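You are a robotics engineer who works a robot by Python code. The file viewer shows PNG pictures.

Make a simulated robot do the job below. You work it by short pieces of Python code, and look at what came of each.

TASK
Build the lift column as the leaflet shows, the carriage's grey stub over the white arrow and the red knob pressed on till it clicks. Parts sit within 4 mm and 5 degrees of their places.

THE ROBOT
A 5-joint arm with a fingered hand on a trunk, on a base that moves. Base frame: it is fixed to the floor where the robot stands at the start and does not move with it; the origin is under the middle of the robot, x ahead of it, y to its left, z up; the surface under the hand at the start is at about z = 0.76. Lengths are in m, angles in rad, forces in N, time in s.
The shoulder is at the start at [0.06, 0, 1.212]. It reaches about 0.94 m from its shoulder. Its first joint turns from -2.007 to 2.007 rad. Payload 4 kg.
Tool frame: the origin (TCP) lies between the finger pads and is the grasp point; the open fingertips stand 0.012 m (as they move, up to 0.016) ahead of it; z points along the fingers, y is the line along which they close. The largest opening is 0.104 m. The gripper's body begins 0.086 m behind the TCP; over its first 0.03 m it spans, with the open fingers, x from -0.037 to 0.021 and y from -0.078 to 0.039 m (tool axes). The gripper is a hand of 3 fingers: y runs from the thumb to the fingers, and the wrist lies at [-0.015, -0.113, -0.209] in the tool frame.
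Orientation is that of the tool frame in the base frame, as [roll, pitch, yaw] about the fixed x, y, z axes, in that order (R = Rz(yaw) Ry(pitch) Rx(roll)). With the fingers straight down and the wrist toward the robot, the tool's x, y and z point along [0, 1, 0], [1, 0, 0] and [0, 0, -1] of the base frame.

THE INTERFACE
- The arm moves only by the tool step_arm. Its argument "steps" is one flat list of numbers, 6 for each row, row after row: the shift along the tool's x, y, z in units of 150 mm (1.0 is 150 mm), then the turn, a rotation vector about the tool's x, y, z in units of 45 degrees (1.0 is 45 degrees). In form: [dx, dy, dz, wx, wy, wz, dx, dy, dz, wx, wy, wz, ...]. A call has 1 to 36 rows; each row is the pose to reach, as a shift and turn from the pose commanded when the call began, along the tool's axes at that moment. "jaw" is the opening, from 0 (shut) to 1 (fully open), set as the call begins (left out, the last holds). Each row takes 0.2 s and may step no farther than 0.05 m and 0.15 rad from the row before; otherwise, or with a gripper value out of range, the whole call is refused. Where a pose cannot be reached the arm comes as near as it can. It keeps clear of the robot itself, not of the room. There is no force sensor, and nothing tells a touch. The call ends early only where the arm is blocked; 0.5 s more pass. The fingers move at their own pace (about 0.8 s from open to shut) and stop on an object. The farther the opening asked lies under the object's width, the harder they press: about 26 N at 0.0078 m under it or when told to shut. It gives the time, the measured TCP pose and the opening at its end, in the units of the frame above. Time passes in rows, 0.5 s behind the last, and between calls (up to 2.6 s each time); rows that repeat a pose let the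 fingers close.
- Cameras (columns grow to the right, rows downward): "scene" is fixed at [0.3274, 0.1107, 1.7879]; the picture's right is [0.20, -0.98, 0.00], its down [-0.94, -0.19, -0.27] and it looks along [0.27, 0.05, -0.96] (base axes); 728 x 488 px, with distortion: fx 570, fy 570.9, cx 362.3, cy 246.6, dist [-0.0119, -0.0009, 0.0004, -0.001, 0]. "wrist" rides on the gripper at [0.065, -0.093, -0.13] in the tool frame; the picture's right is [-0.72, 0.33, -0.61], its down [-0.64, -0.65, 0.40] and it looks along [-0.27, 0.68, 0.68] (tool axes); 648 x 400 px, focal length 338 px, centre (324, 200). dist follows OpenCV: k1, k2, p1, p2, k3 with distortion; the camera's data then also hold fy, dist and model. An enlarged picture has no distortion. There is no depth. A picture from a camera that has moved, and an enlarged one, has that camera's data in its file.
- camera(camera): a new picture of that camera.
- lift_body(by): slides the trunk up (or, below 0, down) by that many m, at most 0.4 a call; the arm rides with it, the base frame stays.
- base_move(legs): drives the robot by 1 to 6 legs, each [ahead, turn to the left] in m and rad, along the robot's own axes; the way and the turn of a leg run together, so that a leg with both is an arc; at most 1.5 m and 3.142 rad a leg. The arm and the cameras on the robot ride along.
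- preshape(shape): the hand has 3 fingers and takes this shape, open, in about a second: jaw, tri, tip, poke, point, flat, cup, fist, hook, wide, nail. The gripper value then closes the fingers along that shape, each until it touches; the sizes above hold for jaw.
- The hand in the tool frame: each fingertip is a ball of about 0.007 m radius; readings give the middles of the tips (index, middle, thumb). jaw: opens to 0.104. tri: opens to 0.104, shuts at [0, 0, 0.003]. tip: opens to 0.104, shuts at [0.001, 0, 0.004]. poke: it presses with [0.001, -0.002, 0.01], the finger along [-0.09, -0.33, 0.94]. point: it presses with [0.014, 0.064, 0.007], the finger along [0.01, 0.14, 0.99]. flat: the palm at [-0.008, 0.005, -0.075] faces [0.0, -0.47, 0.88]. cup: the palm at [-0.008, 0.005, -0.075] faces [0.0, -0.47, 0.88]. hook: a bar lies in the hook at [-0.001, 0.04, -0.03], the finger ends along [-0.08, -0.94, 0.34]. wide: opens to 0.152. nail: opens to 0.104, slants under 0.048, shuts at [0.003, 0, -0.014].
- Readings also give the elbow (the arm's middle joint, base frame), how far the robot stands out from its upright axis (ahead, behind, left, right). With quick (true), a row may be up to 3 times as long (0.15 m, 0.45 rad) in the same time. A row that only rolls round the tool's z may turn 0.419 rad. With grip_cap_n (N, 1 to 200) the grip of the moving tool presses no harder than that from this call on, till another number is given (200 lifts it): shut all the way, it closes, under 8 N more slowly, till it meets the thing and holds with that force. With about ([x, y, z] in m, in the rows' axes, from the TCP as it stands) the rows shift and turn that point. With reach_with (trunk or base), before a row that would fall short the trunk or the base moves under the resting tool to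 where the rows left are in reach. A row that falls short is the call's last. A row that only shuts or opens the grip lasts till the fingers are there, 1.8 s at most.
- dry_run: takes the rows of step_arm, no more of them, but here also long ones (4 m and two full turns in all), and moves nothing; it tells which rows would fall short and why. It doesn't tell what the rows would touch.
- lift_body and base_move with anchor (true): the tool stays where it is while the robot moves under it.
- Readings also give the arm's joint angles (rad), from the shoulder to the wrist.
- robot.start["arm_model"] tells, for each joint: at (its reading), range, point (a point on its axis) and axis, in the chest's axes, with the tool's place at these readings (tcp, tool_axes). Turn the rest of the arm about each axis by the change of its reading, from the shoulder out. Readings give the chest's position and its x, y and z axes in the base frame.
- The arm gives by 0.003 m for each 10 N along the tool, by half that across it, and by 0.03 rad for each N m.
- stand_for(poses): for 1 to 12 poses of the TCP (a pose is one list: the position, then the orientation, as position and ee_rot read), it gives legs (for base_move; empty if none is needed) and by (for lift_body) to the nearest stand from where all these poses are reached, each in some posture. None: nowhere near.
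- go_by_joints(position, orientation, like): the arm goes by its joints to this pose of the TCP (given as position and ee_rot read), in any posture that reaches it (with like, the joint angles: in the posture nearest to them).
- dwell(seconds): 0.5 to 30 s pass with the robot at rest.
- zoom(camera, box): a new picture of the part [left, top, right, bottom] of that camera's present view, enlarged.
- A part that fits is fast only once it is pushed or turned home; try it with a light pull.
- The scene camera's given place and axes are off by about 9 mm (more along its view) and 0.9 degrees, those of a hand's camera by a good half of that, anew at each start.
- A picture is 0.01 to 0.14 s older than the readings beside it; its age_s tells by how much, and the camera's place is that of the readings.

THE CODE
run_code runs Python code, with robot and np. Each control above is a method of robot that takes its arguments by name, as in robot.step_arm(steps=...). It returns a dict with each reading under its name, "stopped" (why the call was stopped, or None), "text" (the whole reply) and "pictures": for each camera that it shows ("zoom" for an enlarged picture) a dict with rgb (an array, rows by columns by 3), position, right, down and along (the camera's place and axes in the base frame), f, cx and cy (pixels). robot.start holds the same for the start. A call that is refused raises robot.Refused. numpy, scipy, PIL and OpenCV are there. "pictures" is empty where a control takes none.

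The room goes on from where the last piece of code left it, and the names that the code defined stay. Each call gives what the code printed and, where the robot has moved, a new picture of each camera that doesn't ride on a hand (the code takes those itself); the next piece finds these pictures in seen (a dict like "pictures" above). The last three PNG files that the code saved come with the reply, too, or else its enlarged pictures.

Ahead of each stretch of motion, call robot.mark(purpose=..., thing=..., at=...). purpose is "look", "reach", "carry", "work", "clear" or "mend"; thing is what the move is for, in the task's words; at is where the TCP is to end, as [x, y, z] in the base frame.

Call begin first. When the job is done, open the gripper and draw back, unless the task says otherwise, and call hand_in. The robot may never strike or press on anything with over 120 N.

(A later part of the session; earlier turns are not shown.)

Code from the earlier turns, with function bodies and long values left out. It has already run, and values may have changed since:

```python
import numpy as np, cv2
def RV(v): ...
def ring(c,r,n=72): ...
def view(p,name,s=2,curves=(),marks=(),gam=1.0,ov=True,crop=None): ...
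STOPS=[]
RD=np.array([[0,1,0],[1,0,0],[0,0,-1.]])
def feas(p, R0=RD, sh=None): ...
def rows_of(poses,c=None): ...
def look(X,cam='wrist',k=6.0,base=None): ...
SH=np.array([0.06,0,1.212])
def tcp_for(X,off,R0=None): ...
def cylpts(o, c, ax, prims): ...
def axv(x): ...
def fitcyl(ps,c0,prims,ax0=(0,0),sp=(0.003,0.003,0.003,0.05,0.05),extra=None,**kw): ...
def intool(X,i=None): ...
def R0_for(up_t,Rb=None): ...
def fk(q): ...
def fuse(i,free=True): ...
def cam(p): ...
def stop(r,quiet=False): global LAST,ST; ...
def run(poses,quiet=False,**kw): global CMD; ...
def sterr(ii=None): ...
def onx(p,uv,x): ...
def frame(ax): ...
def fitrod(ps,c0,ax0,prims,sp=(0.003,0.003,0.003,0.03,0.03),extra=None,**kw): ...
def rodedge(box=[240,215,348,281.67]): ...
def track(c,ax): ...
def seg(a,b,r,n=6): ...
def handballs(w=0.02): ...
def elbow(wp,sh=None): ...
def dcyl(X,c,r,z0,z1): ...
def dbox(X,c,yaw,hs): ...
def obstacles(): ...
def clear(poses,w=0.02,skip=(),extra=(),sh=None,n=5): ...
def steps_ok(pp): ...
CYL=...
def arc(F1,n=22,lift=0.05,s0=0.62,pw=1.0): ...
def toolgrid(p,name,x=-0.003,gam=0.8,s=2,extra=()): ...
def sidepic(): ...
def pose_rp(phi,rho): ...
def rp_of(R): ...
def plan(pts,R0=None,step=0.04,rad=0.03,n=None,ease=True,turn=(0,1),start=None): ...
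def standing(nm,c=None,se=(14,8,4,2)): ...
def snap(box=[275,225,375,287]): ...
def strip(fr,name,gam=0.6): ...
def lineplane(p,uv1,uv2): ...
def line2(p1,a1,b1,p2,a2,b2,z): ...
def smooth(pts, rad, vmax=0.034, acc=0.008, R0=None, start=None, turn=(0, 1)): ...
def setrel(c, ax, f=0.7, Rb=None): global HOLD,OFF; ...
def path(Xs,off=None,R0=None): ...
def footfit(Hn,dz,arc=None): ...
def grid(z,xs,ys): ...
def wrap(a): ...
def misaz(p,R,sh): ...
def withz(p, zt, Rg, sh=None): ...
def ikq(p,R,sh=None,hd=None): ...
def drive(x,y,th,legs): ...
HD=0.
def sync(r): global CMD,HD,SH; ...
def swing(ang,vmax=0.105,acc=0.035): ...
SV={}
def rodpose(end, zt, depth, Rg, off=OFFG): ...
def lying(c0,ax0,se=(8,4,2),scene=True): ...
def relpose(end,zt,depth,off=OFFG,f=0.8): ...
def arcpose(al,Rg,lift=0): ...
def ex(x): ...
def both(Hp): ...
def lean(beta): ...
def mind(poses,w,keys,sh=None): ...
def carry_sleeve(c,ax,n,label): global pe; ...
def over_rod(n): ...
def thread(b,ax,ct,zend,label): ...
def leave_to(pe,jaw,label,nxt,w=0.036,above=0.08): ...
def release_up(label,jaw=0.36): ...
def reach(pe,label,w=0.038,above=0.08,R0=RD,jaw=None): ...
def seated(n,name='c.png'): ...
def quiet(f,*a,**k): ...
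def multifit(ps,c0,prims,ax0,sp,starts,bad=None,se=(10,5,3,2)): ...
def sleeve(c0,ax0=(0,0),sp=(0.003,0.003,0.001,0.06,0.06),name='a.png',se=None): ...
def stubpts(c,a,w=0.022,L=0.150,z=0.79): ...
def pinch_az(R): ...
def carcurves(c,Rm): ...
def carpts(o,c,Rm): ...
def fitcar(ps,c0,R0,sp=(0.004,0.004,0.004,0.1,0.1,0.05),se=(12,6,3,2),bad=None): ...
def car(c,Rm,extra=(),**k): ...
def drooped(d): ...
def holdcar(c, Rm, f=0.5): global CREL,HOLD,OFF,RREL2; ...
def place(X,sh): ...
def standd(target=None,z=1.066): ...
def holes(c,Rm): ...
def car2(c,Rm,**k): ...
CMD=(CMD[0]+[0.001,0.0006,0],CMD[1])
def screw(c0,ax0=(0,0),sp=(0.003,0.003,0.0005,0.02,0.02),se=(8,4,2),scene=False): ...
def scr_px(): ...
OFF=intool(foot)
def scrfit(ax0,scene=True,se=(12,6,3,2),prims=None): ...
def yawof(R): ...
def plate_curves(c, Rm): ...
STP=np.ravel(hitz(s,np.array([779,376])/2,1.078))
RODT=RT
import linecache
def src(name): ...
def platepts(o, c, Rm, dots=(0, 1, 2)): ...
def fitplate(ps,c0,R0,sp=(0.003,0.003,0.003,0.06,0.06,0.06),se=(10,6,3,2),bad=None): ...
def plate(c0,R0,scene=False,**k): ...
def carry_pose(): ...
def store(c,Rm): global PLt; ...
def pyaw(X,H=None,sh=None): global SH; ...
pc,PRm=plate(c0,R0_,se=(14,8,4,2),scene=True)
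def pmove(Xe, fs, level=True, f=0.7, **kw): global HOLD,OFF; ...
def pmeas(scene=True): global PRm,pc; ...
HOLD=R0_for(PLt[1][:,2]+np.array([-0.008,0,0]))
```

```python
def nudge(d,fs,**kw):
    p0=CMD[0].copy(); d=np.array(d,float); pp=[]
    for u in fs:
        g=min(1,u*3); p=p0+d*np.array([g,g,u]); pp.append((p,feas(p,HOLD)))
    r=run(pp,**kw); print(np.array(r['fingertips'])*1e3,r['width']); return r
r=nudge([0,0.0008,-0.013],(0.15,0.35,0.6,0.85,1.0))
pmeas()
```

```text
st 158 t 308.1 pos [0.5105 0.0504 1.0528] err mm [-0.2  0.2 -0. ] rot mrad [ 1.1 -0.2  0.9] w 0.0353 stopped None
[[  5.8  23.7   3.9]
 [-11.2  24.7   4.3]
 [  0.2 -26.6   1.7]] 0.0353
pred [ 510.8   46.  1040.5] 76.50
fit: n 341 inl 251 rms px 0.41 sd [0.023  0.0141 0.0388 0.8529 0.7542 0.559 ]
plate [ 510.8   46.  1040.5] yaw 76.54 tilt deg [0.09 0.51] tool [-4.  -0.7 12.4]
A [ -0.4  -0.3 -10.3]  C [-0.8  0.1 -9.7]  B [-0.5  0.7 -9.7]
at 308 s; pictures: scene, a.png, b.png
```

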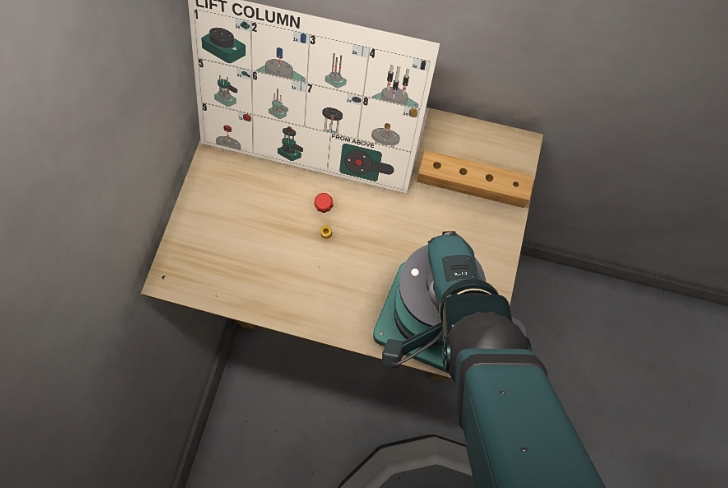

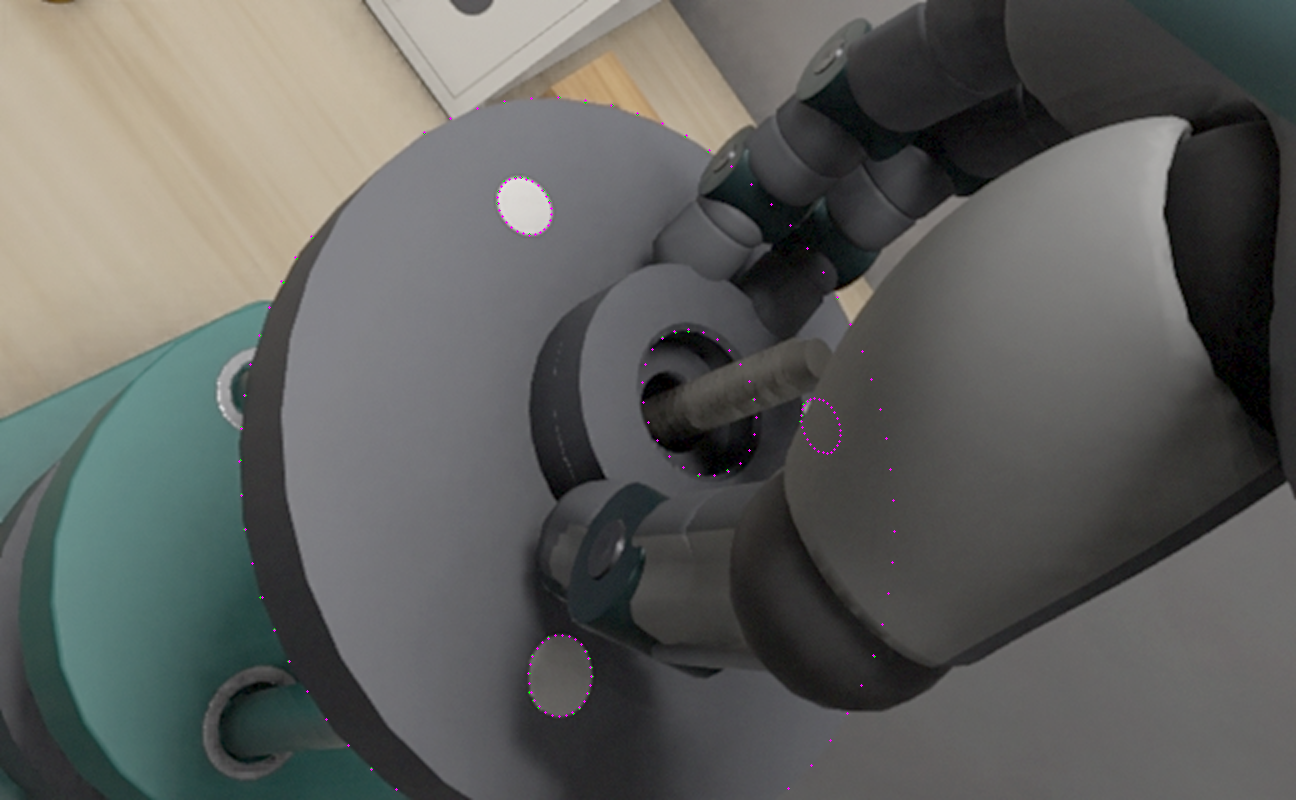

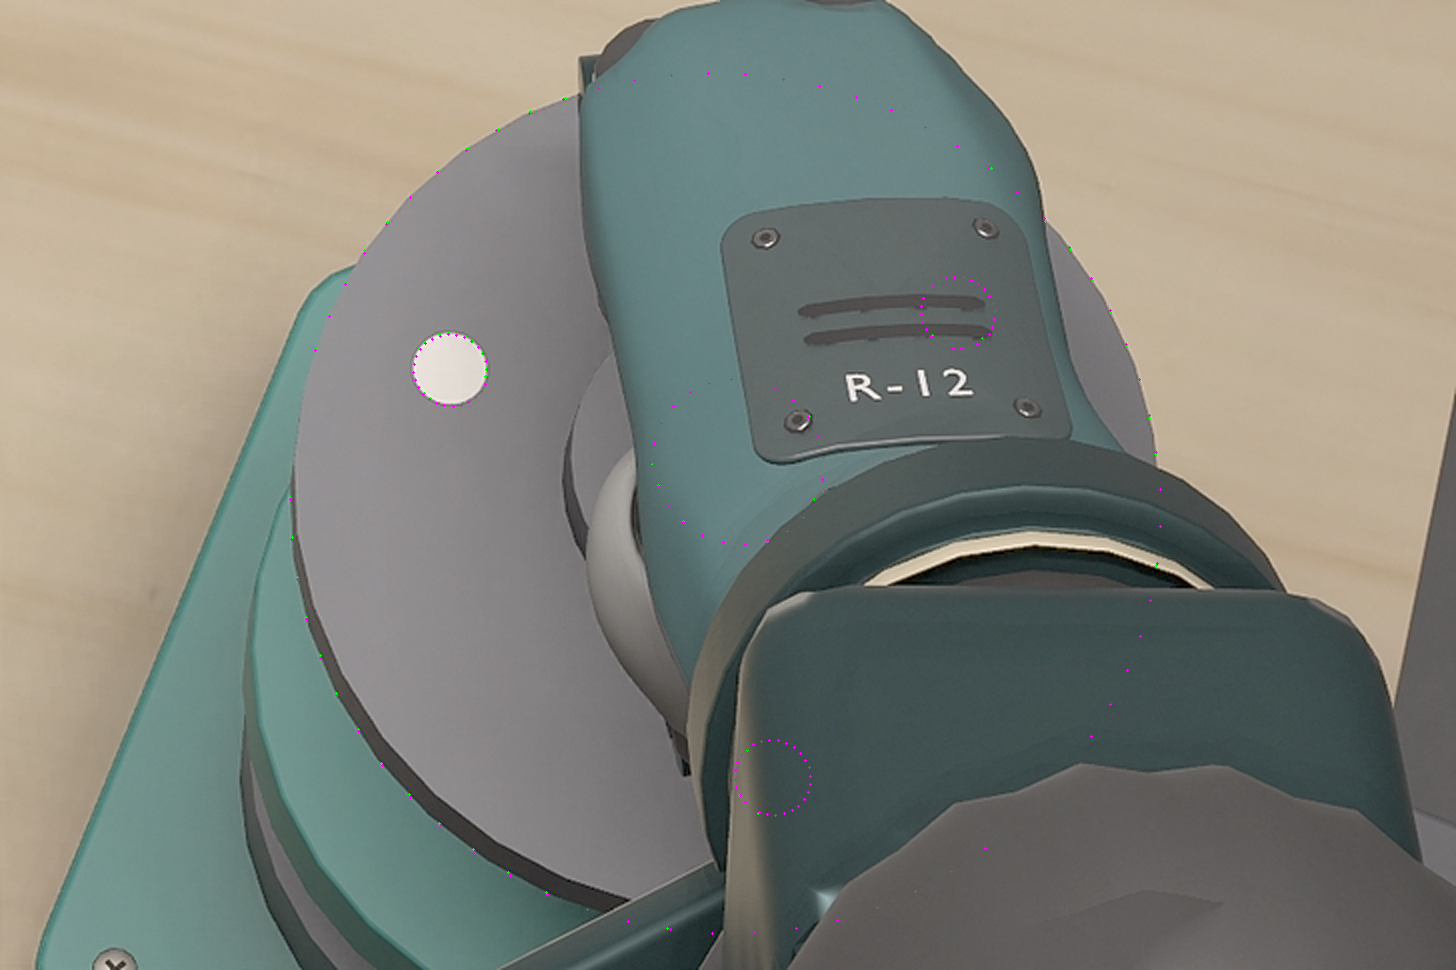

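```python
robot.mark(purpose='work',thing='top plate',at=[float(x) for x in CMD[0]+[0,0,-0.005]])
r=nudge([0.0002,-0.0003,-0.005],(0.4,0.8,1.0))
pmeas()
```

```text
st 159 t 309.0 pos [0.5109 0.05   1.0509] err mm [-0.   0.1  3.1] rot mrad [ 1.3 -4.   0.5] w 0.0355 stopped None
[[  5.8  23.7   3.9]
 [-11.2  24.7   4.3]
 [  0.2 -26.6   1.7]] 0.0355
pred [ 511.3   45.6 1038.6] 76.48
fit: n 342 inl 235 rms px 0.44 sd [0.0275 0.0164 0.0483 1.0592 0.8261 0.6277]
plate [ 511.3   45.5 1039.5] yaw 76.48 tilt deg [ 0.01 -0.  ] tool [-4.1 -0.7 11.5]
A [  0.1  -0.6 -10.9]  C [ -0.4  -0.2 -10.8]  B [ -0.1   0.3 -10.9]
at 309 s; pictures: scene, a.png, b.png
```

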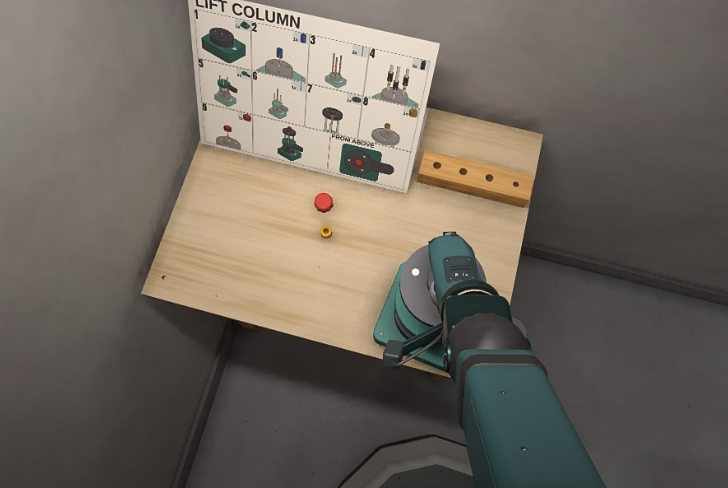

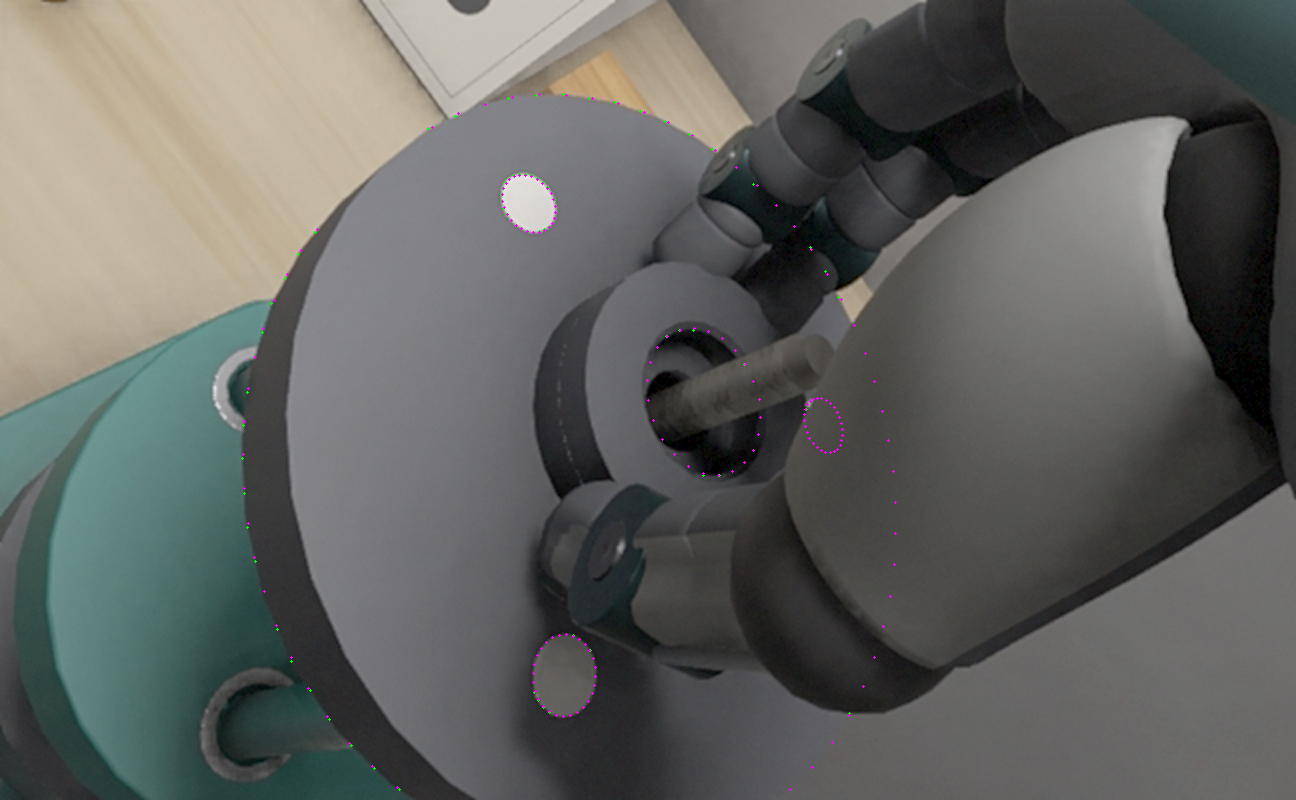

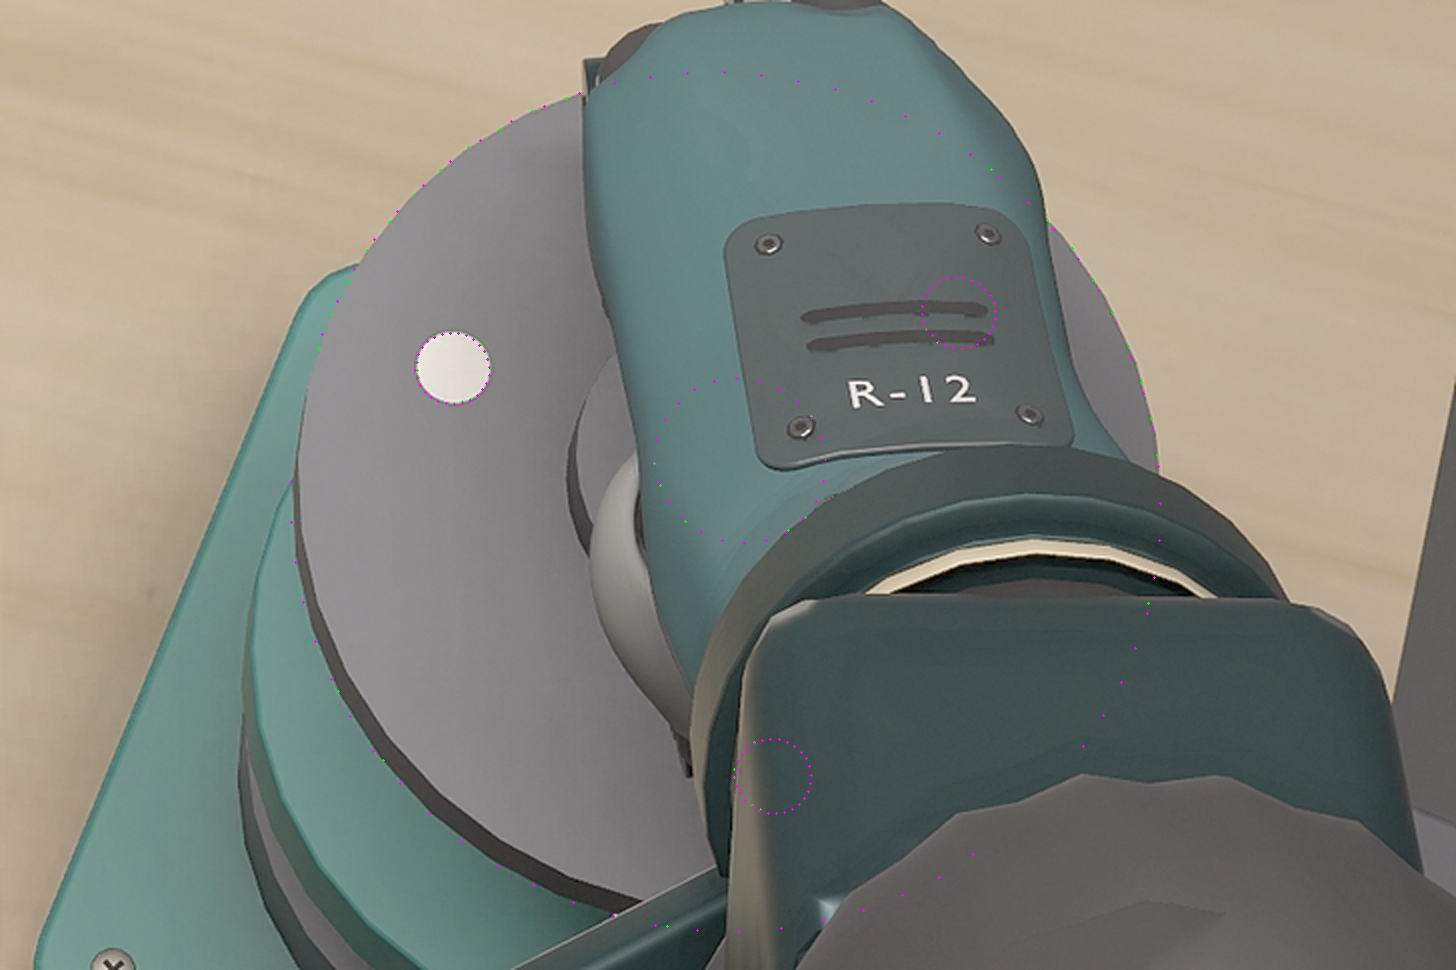

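```python
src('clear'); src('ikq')
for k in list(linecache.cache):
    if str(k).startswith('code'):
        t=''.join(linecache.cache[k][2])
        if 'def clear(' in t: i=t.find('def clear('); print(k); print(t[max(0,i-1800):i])
PC=np.array([0.5113,0.0455,1.0395])
CYL['plate']=(PC*[1,1,0],0.058,1.0235,1.0395); CYL['hub']=(PC*[1,1,0],0.022,1.0395,1.053)
for X in (np.array([0.6395,0.2511,0.776]),np.array([0.693,0.268,0.775])):
    for L in (0,0.05,0.1):
        sh=SH+L*np.array([np.cos(HD),np.sin(HD),0])
        clear([(X,feas(X,RD,sh))],0.04,skip=('bush','knob','table'),sh=sh,n=6)
```

```text
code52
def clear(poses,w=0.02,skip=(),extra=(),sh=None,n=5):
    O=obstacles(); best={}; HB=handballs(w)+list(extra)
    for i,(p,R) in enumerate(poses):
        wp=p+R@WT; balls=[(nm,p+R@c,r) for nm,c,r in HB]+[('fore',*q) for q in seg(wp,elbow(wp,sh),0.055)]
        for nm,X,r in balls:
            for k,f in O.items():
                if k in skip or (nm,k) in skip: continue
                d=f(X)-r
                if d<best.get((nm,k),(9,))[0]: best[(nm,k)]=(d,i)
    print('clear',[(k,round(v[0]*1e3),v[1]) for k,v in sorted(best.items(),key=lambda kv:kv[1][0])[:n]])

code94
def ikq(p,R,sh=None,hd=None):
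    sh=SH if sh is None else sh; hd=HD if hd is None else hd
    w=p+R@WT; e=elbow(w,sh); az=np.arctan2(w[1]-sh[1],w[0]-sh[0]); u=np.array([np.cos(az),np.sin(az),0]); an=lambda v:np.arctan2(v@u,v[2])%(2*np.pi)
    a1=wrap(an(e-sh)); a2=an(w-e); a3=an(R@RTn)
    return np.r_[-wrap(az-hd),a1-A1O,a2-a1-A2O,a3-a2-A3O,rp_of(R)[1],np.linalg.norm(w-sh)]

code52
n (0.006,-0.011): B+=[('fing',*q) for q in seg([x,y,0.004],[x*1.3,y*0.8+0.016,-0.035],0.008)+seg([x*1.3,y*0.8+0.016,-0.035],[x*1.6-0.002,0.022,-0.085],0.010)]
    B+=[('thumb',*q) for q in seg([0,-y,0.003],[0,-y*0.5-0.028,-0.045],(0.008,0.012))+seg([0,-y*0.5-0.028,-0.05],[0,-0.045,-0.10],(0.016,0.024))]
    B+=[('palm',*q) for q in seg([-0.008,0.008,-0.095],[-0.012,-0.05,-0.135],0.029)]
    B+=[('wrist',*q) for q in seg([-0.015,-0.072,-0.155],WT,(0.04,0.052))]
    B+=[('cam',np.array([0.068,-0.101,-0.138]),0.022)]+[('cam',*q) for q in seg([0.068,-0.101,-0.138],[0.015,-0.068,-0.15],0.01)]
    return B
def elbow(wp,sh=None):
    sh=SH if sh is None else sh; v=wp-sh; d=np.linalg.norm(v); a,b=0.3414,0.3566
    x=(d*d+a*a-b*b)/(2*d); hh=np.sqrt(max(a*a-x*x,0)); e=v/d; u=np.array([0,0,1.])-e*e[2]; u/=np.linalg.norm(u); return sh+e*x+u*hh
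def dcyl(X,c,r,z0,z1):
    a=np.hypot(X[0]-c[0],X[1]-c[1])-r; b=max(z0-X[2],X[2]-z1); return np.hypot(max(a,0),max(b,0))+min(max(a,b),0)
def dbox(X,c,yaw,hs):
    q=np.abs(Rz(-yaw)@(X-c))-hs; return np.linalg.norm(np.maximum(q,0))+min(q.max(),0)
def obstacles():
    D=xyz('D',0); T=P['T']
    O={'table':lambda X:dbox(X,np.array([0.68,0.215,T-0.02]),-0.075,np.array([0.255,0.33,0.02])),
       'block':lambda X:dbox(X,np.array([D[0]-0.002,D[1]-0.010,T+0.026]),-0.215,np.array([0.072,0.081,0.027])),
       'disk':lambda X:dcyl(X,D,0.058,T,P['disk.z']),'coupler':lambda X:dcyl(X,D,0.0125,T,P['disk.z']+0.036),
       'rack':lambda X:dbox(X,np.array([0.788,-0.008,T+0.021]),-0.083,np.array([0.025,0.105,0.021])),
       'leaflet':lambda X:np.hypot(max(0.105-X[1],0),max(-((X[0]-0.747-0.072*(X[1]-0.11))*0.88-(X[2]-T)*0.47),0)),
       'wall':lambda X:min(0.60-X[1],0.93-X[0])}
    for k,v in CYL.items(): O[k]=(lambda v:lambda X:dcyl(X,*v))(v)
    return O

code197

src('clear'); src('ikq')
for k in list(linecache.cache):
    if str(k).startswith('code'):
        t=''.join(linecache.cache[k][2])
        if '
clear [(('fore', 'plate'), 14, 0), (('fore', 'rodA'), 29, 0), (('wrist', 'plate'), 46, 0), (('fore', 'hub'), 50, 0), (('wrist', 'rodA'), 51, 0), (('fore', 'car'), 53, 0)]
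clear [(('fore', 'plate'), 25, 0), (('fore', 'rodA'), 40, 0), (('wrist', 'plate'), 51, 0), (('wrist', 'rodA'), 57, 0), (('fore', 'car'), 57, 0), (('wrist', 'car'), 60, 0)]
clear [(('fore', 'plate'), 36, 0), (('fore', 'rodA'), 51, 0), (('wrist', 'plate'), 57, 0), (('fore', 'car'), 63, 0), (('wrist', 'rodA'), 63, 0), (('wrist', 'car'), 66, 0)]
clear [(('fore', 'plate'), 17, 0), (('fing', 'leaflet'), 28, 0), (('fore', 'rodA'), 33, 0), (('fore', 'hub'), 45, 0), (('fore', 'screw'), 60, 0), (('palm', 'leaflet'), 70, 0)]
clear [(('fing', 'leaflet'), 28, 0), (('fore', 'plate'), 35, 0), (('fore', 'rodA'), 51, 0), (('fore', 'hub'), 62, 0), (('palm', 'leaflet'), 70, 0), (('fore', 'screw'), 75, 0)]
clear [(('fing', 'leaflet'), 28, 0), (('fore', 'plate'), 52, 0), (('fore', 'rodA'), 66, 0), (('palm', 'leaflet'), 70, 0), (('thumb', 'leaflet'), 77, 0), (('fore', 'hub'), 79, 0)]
at 309 s; pictures: none, as the robot has not moved
```

```python
print(robot.start['arm_model'] if not isinstance(robot.start['arm_model'],dict) else [(j.get('range')) for j in robot.start['arm_model'].get('joints',[])])
for L in (0.15,0.2,0.25):
    sh=SH+L*np.array([np.cos(HD),np.sin(HD),0]); print(L,sh)
    for X in (np.array([0.6395,0.2511,0.776]),np.array([0.693,0.268,0.775])):
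        clear([(X,feas(X,RD,sh))],0.04,skip=('bush','knob','table'),sh=sh,n=4)
    for z in (1.06,1.13):
        X=np.array([0.511,0.045,z]); print(ikq(X,feas(X,RD,sh),sh,HD))
```

```text
[]
0.15 [0.0564 0.1071 1.2111]
clear [(('fore', 'plate'), 47, 0), (('fore', 'rodA'), 63, 0), (('wrist', 'plate'), 64, 0), (('fore', 'car'), 69, 0)]
clear [(('fing', 'leaflet'), 28, 0), (('fore', 'plate'), 64, 0), (('palm', 'leaflet'), 71, 0), (('fore', 'rodA'), 77, 0)]
[ 1.6031  0.21    2.3047 -0.0196  0.      0.35  ]
[1.6031 0.0542 2.244  0.1969 0.     0.3681]
0.2 [0.0632 0.1567 1.2111]
clear [(('fore', 'plate'), 59, 0), (('wrist', 'plate'), 72, 0), (('fore', 'rodA'), 74, 0), (('fing', 'leaflet'), 75, 0)]
clear [(('fing', 'leaflet'), 29, 0), (('palm', 'leaflet'), 71, 0), (('fore', 'plate'), 75, 0), (('thumb', 'leaflet'), 78, 0)]
[ 1.7115  0.216   2.2959 -0.0168 -0.      0.3526]
[ 1.7115  0.0613  2.2355  0.1983 -0.      0.3707]
0.25 [0.07   0.2062 1.2111]
clear [(('fore', 'plate'), 71, 0), (('fing', 'leaflet'), 76, 0), (('wrist', 'plate'), 81, 0), (('fore', 'car'), 85, 0)]
clear [(('fing', 'leaflet'), 29, 0), (('palm', 'leaflet'), 72, 0), (('thumb', 'leaflet'), 78, 0), (('fore', 'plate'), 86, 0)]
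[ 1.817   0.234   2.2695 -0.0084 -0.      0.3606]
[ 1.817   0.0825  2.2098  0.2028 -0.      0.3782]
at 309 s; pictures: none, as the robot has not moved
```

```python
am=robot.start['arm_model']; print(type(am), am.keys() if isinstance(am,dict) else len(am))
for k,v in am.items():
    print(k, v.get('range') if isinstance(v,dict) else v)
print(max((s_['r']['joint_angles'][3],i) for i,s_ in enumerate(STOPS) if isinstance(s_['r'],dict) and 'joint_angles' in s_['r']))
print(r['text'])
```

```text
<class 'dict'> dict_keys(['at', 'range', 'point', 'axis', 'slides', 'tcp', 'tool_axes'])
at [-0.61662, 0.4098, 0.0, 2.1684, 0.0, -0.08221, 0.01361]
range [[-1.95477, 1.95477], [-0.31416, 2.70526], [0.0, 0.0], [0.03491, 2.56563], [0.0, 0.0], [-2.00713, 2.00713], [-3.00197, 3.00197]]
point [[0.06, -0.0002, -0.0999], [0.06, -0.0002, 0.0001], [0.0931, 0.0233, 0.0935], [0.1982, 0.0978, 0.2965], [0.2735, 0.1511, 0.2205], [0.3785, 0.2256, 0.0166], [0.4129, 0.25, -0.0393]]
axis [[0.0, 0.0002, -1.0], [-0.5783, 0.8158, 0.0001], [0.0, 0.0, 0.0], [-0.5783, 0.8158, 0.0001], [0.0, 0.0, 0.0], [-0.5783, 0.8158, 0.0001], [0.4909, 0.3481, -0.7986]]
slides [False, False, False, False, False, False, False]
tcp [0.4622, 0.3041, -0.1925]
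tool_axes [[-0.5694, 0.822, 0.0083], [0.822, 0.5694, -0.0001], [-0.0048, 0.0068, -1.0]]
Traceback (most recent call last):
  File "code199", line 5, in <module>
    print(max((s_['r']['joint_angles'][3],i) for i,s_ in enumerate(STOPS) if isinstance(s_['r'],dict) and 'joint_angles' in s_['r']))
          ~~~^^^^^^^^^^^^^^^^^^^^^^^^^^^^^^^^^^^^^^^^^^^^^^^^^^^^^^^^^^^^^^^^^^^^^^^^^^^^^^^^^^^^^^^^^^^^^^^^^^^^^^^^^^^^^^^^^^^^^^^
ValueError: max() iterable argument is empty
at 309 s; pictures: none, as the robot has not moved
```

```python
p0=CMD[0].copy()
p1=p0+[0,0,0.004]
pe=p0+[0.012,0.012,0.066]
pp=[(p0+[0,0,0.002],feas(p0,HOLD)),(p1,feas(p1,HOLD)),(p1,feas(p1,HOLD))]
pp+=smooth([p0+[0,0,0.05],pe],[0.012],vmax=0.025,acc=0.008,R0=RD,start=pp[-1],turn=(0.2,1))
print(len(pp),steps_ok(pp)); clear(pp[3:],0.054,n=4)
assert robot.dry_run(steps=rows_of(pp))['text'].startswith('every row')
robot.mark(purpose='clear',thing='top plate',at=[float(x) for x in pe])
r=run(pp,jaw=0.53); HOLD=RD
pc,PRm=plate(PC,RV([0,0,np.radians(76.5)]),scene=True)
```

```text
9 (np.float64(0.01912962592150457), np.float64(0.018834762795456015))
clear [(('thumb', 'hub'), 4, 0), (('fing', 'hub'), 5, 0), (('fing', 'plate'), 6, 0), (('thumb', 'plate'), 6, 0)]
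st 160 t 311.1 pos [0.5224 0.0627 1.1133] err mm [-0.5  0.8 -0.5] rot mrad [ 0.9 -2.2  0.9] w 0.0552 stopped None
fit: n 350 inl 233 rms px 0.43 sd [0.0345 0.0159 0.0731 1.0321 0.8484 0.714 ]
plate [ 510.9   45.5 1038.8] yaw 76.32 tilt deg [-0.6   0.17] tool [-14.9 -14.5  74.4]
at 311 s; pictures: scene, a.png, b.png
```

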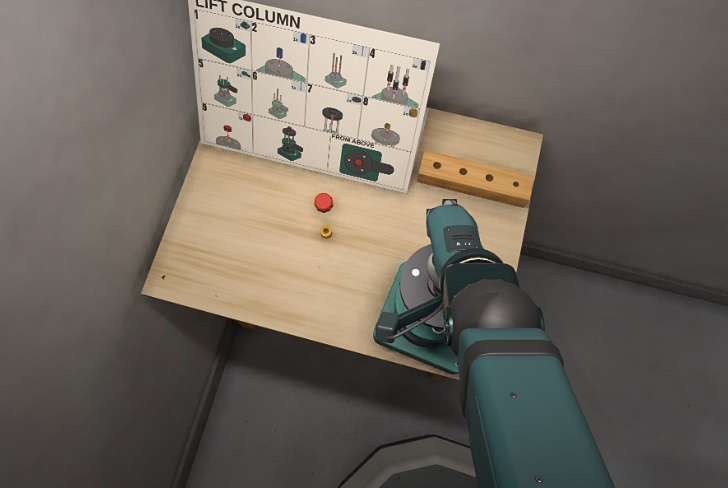

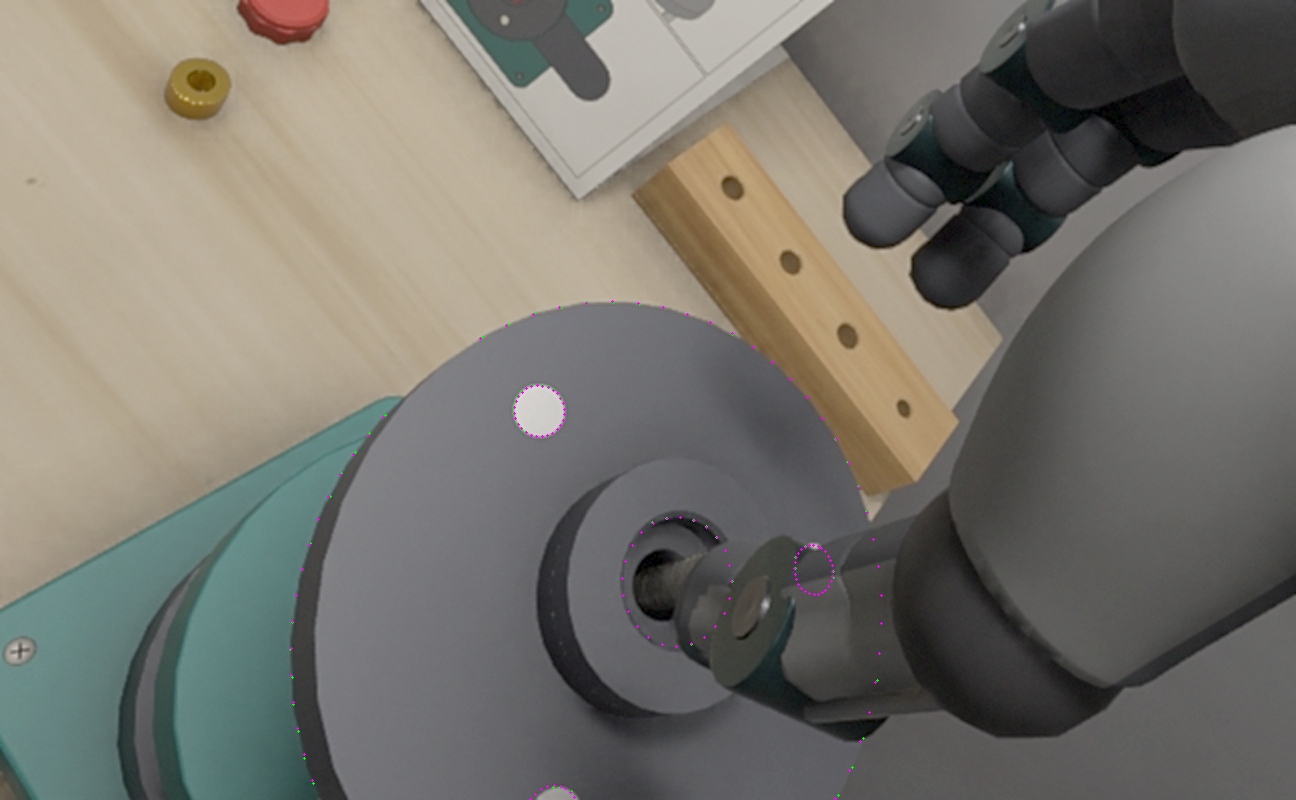

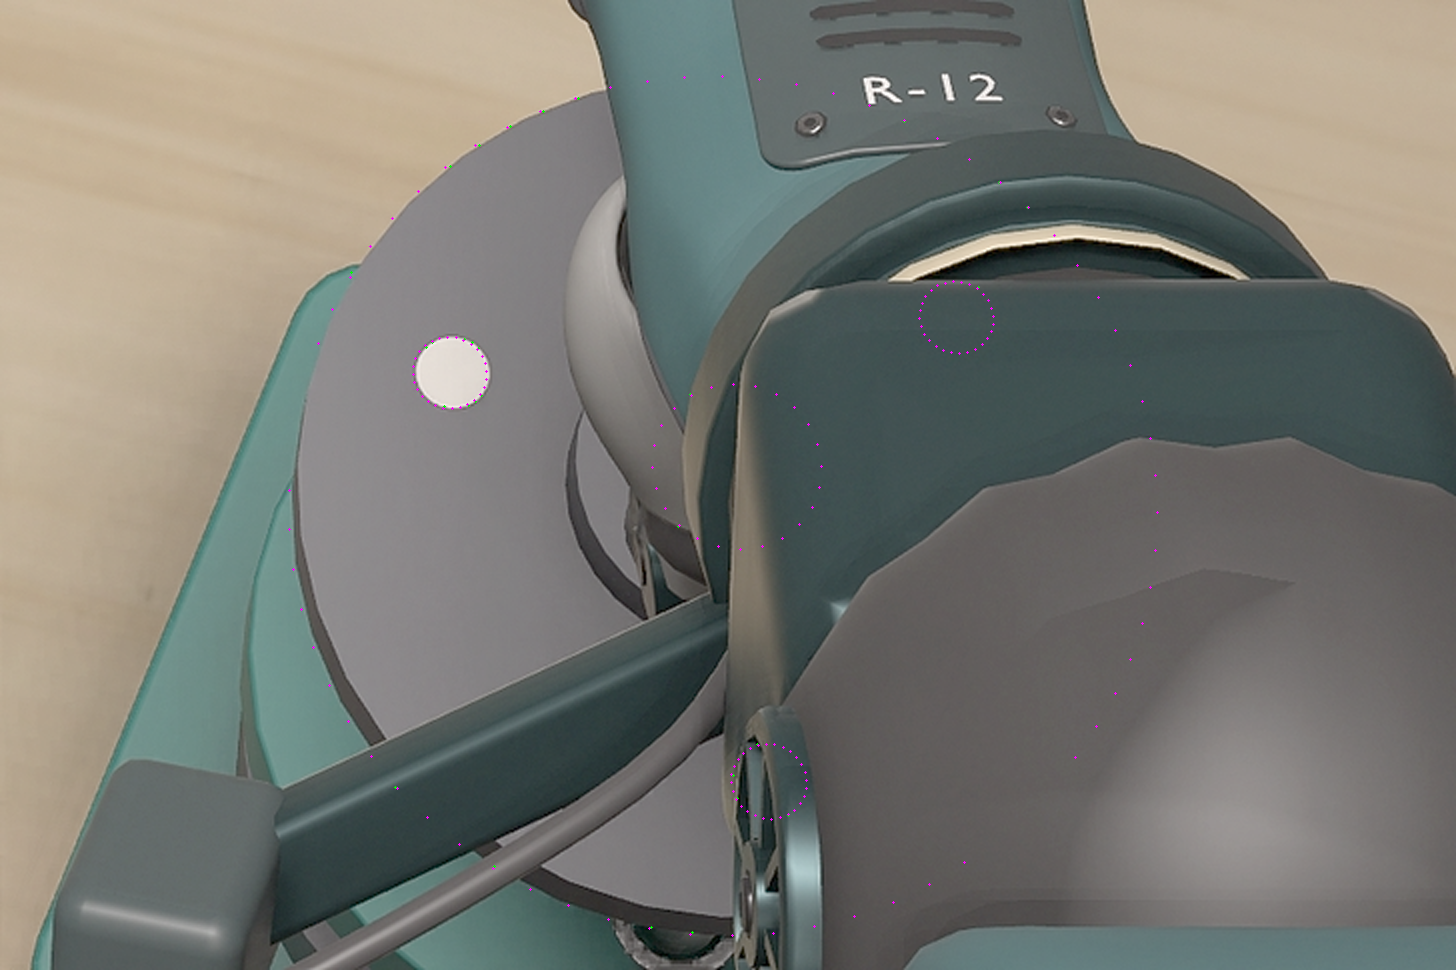

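```python
robot.mark(purpose='reach',thing='brass bushing',at=[0.6395,0.2511,0.776])
r=robot.base_move(legs=[[0.2,0.0]]); print(r['stopped'])
sync(r)
BU=[('far',0,0.011,24),('side',-0.014,0.011,-0.002,8),('near',-0.0158,0.011,14),('full',0,0.0052,20)]
def bush(c0,ax0=(0,0),sp=(0.003,0.003,0.0005,0.01,0.01),se=(8,4,2),scene=True,prims=None,bad=None):
    c0=np.array(c0); ps=[look(c0-[0,0,0.006],'wrist',6)]
    if scene: ps.append(look(c0-[0,0,0.006],'scene',6))
    c,ax,cv=fitcyl(ps,c0,BU if prims is None else prims,ax0=ax0,sp=sp,searches=se,bad=bad); print('bush top',np.round(c*1e3,1),'tilt',np.round(np.degrees(ax[:2]),2),'tool',np.round(intool(c)*1e3,1))
    for p,v,n in zip(ps,cv,'abc'): view(p,n+'.png',2,curves=[v],gam=0.7)
    return c,ax,ps
bc,bax,ps=bush([0.6395,0.2511,0.7774],scene=False)
s=look(PC+[0,0,0.02],'scene',6); view(s,'b.png',2,gam=0.7,curves=[platepts(cam(s)[0],PC,RV([0,0,np.radians(76.5)]))[0],ring(STP,0.0032)])
```

```text
None
st 161 t 313.0 pos [0.5501 0.2622 1.1135] err mm [ 0.5  0.2 -0.3] rot mrad [ 0.6 -0.   0.3] w 0.0552 stopped None
SH [0.0634 0.1581 1.2117] heading 82.18348213290147 robot [0.0517, 0.0965, 1.433] q [1.255, 0.185, 0.0, 2.142, 0.0, 0.164, 0.0] misaz -0.0003868207862739309
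fit: n 74 inl 68 rms px 0.32 sd [0.179  0.0583 0.423  4.4756 3.6346]
bush top [640.2 251.5 776.7] tilt [-0.36  0.19] tool [-26.9  85.2 337.2]
at 313 s; pictures: scene, a.png, b.png
```

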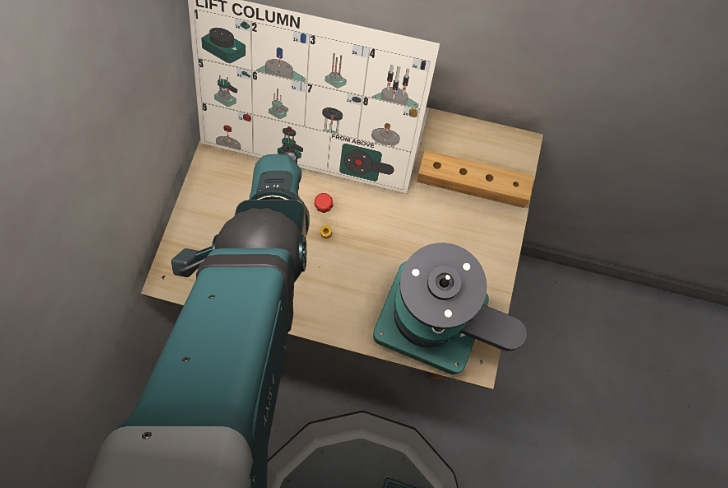

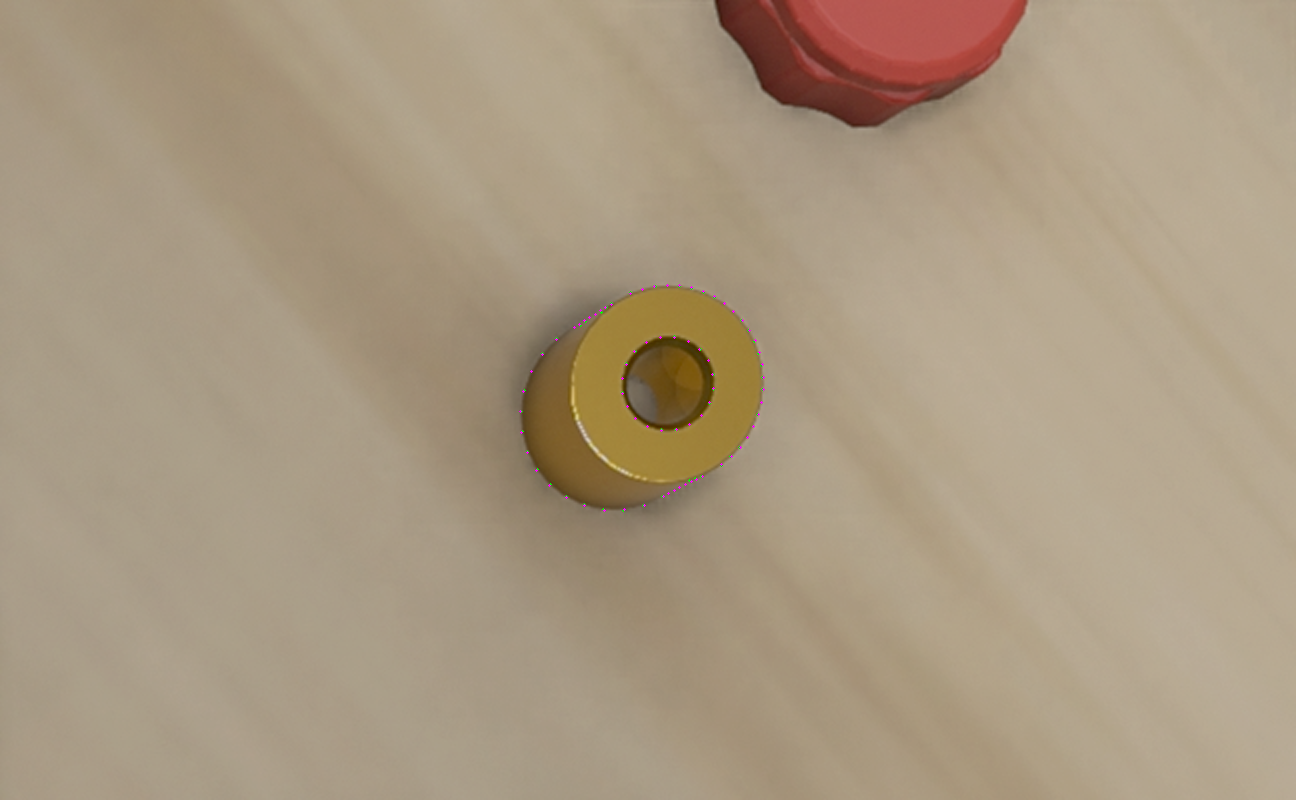

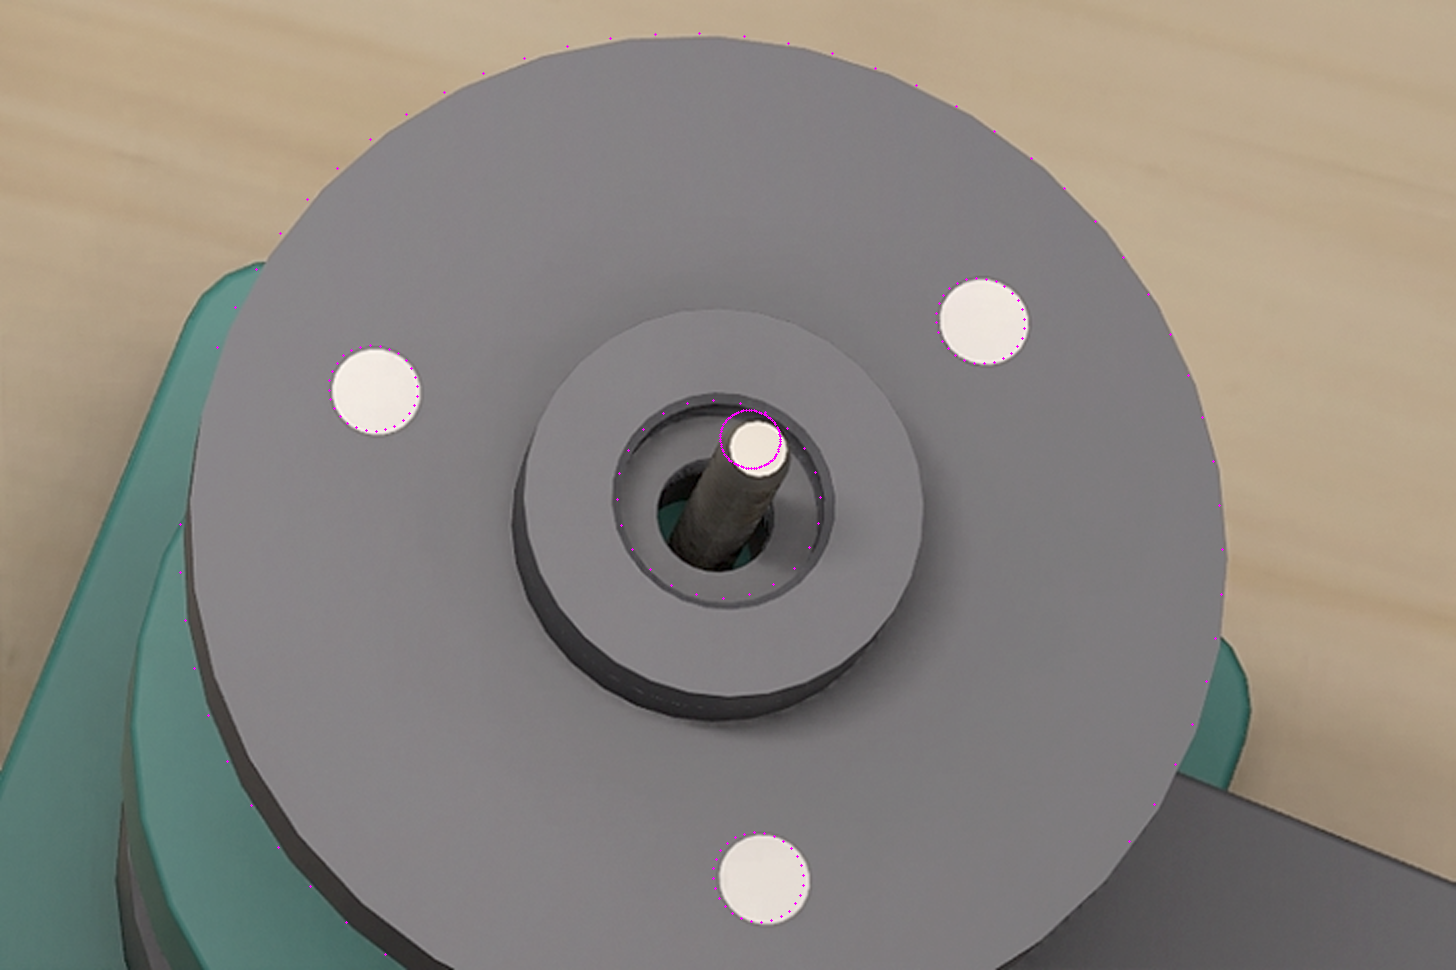

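```python
SV['knob4']=look(np.array([0.693,0.268,0.772]),'wrist',6); SV['s_knob2']=look(np.array([0.693,0.268,0.772]),'scene',6)
print(list(SV.keys()))
kp=[SV['knob4'],SV['knob3'],SV['s_knob2']]
def knobfn(x,p):
    X,T,K=cylpts(cam(p)[0],x[:3],np.array([0,0,1.]),[('far',-0.002,x[3],30)])
    return X,T
for p,n in zip(kp,'abc'): view(p,n+'.png',2,gam=0.8,curves=[ring(np.array([0.693,0.268,0.78]),0.015),ring(np.array([0.693,0.268,0.7614]),0.017)])
```

```text
['scr_lo', 'scr_hi', 'knob', 'car', 's_scr', 's_knob', 's_car', 's_top', 's_sl', 's_base', 'scr_side', 'scr_side2', 'knob_side', 'knob3', 'bush3', 'plate3', 'coltop', 'knob4', 's_knob2']
at 313 s; pictures: a.png, b.png, c.png
```

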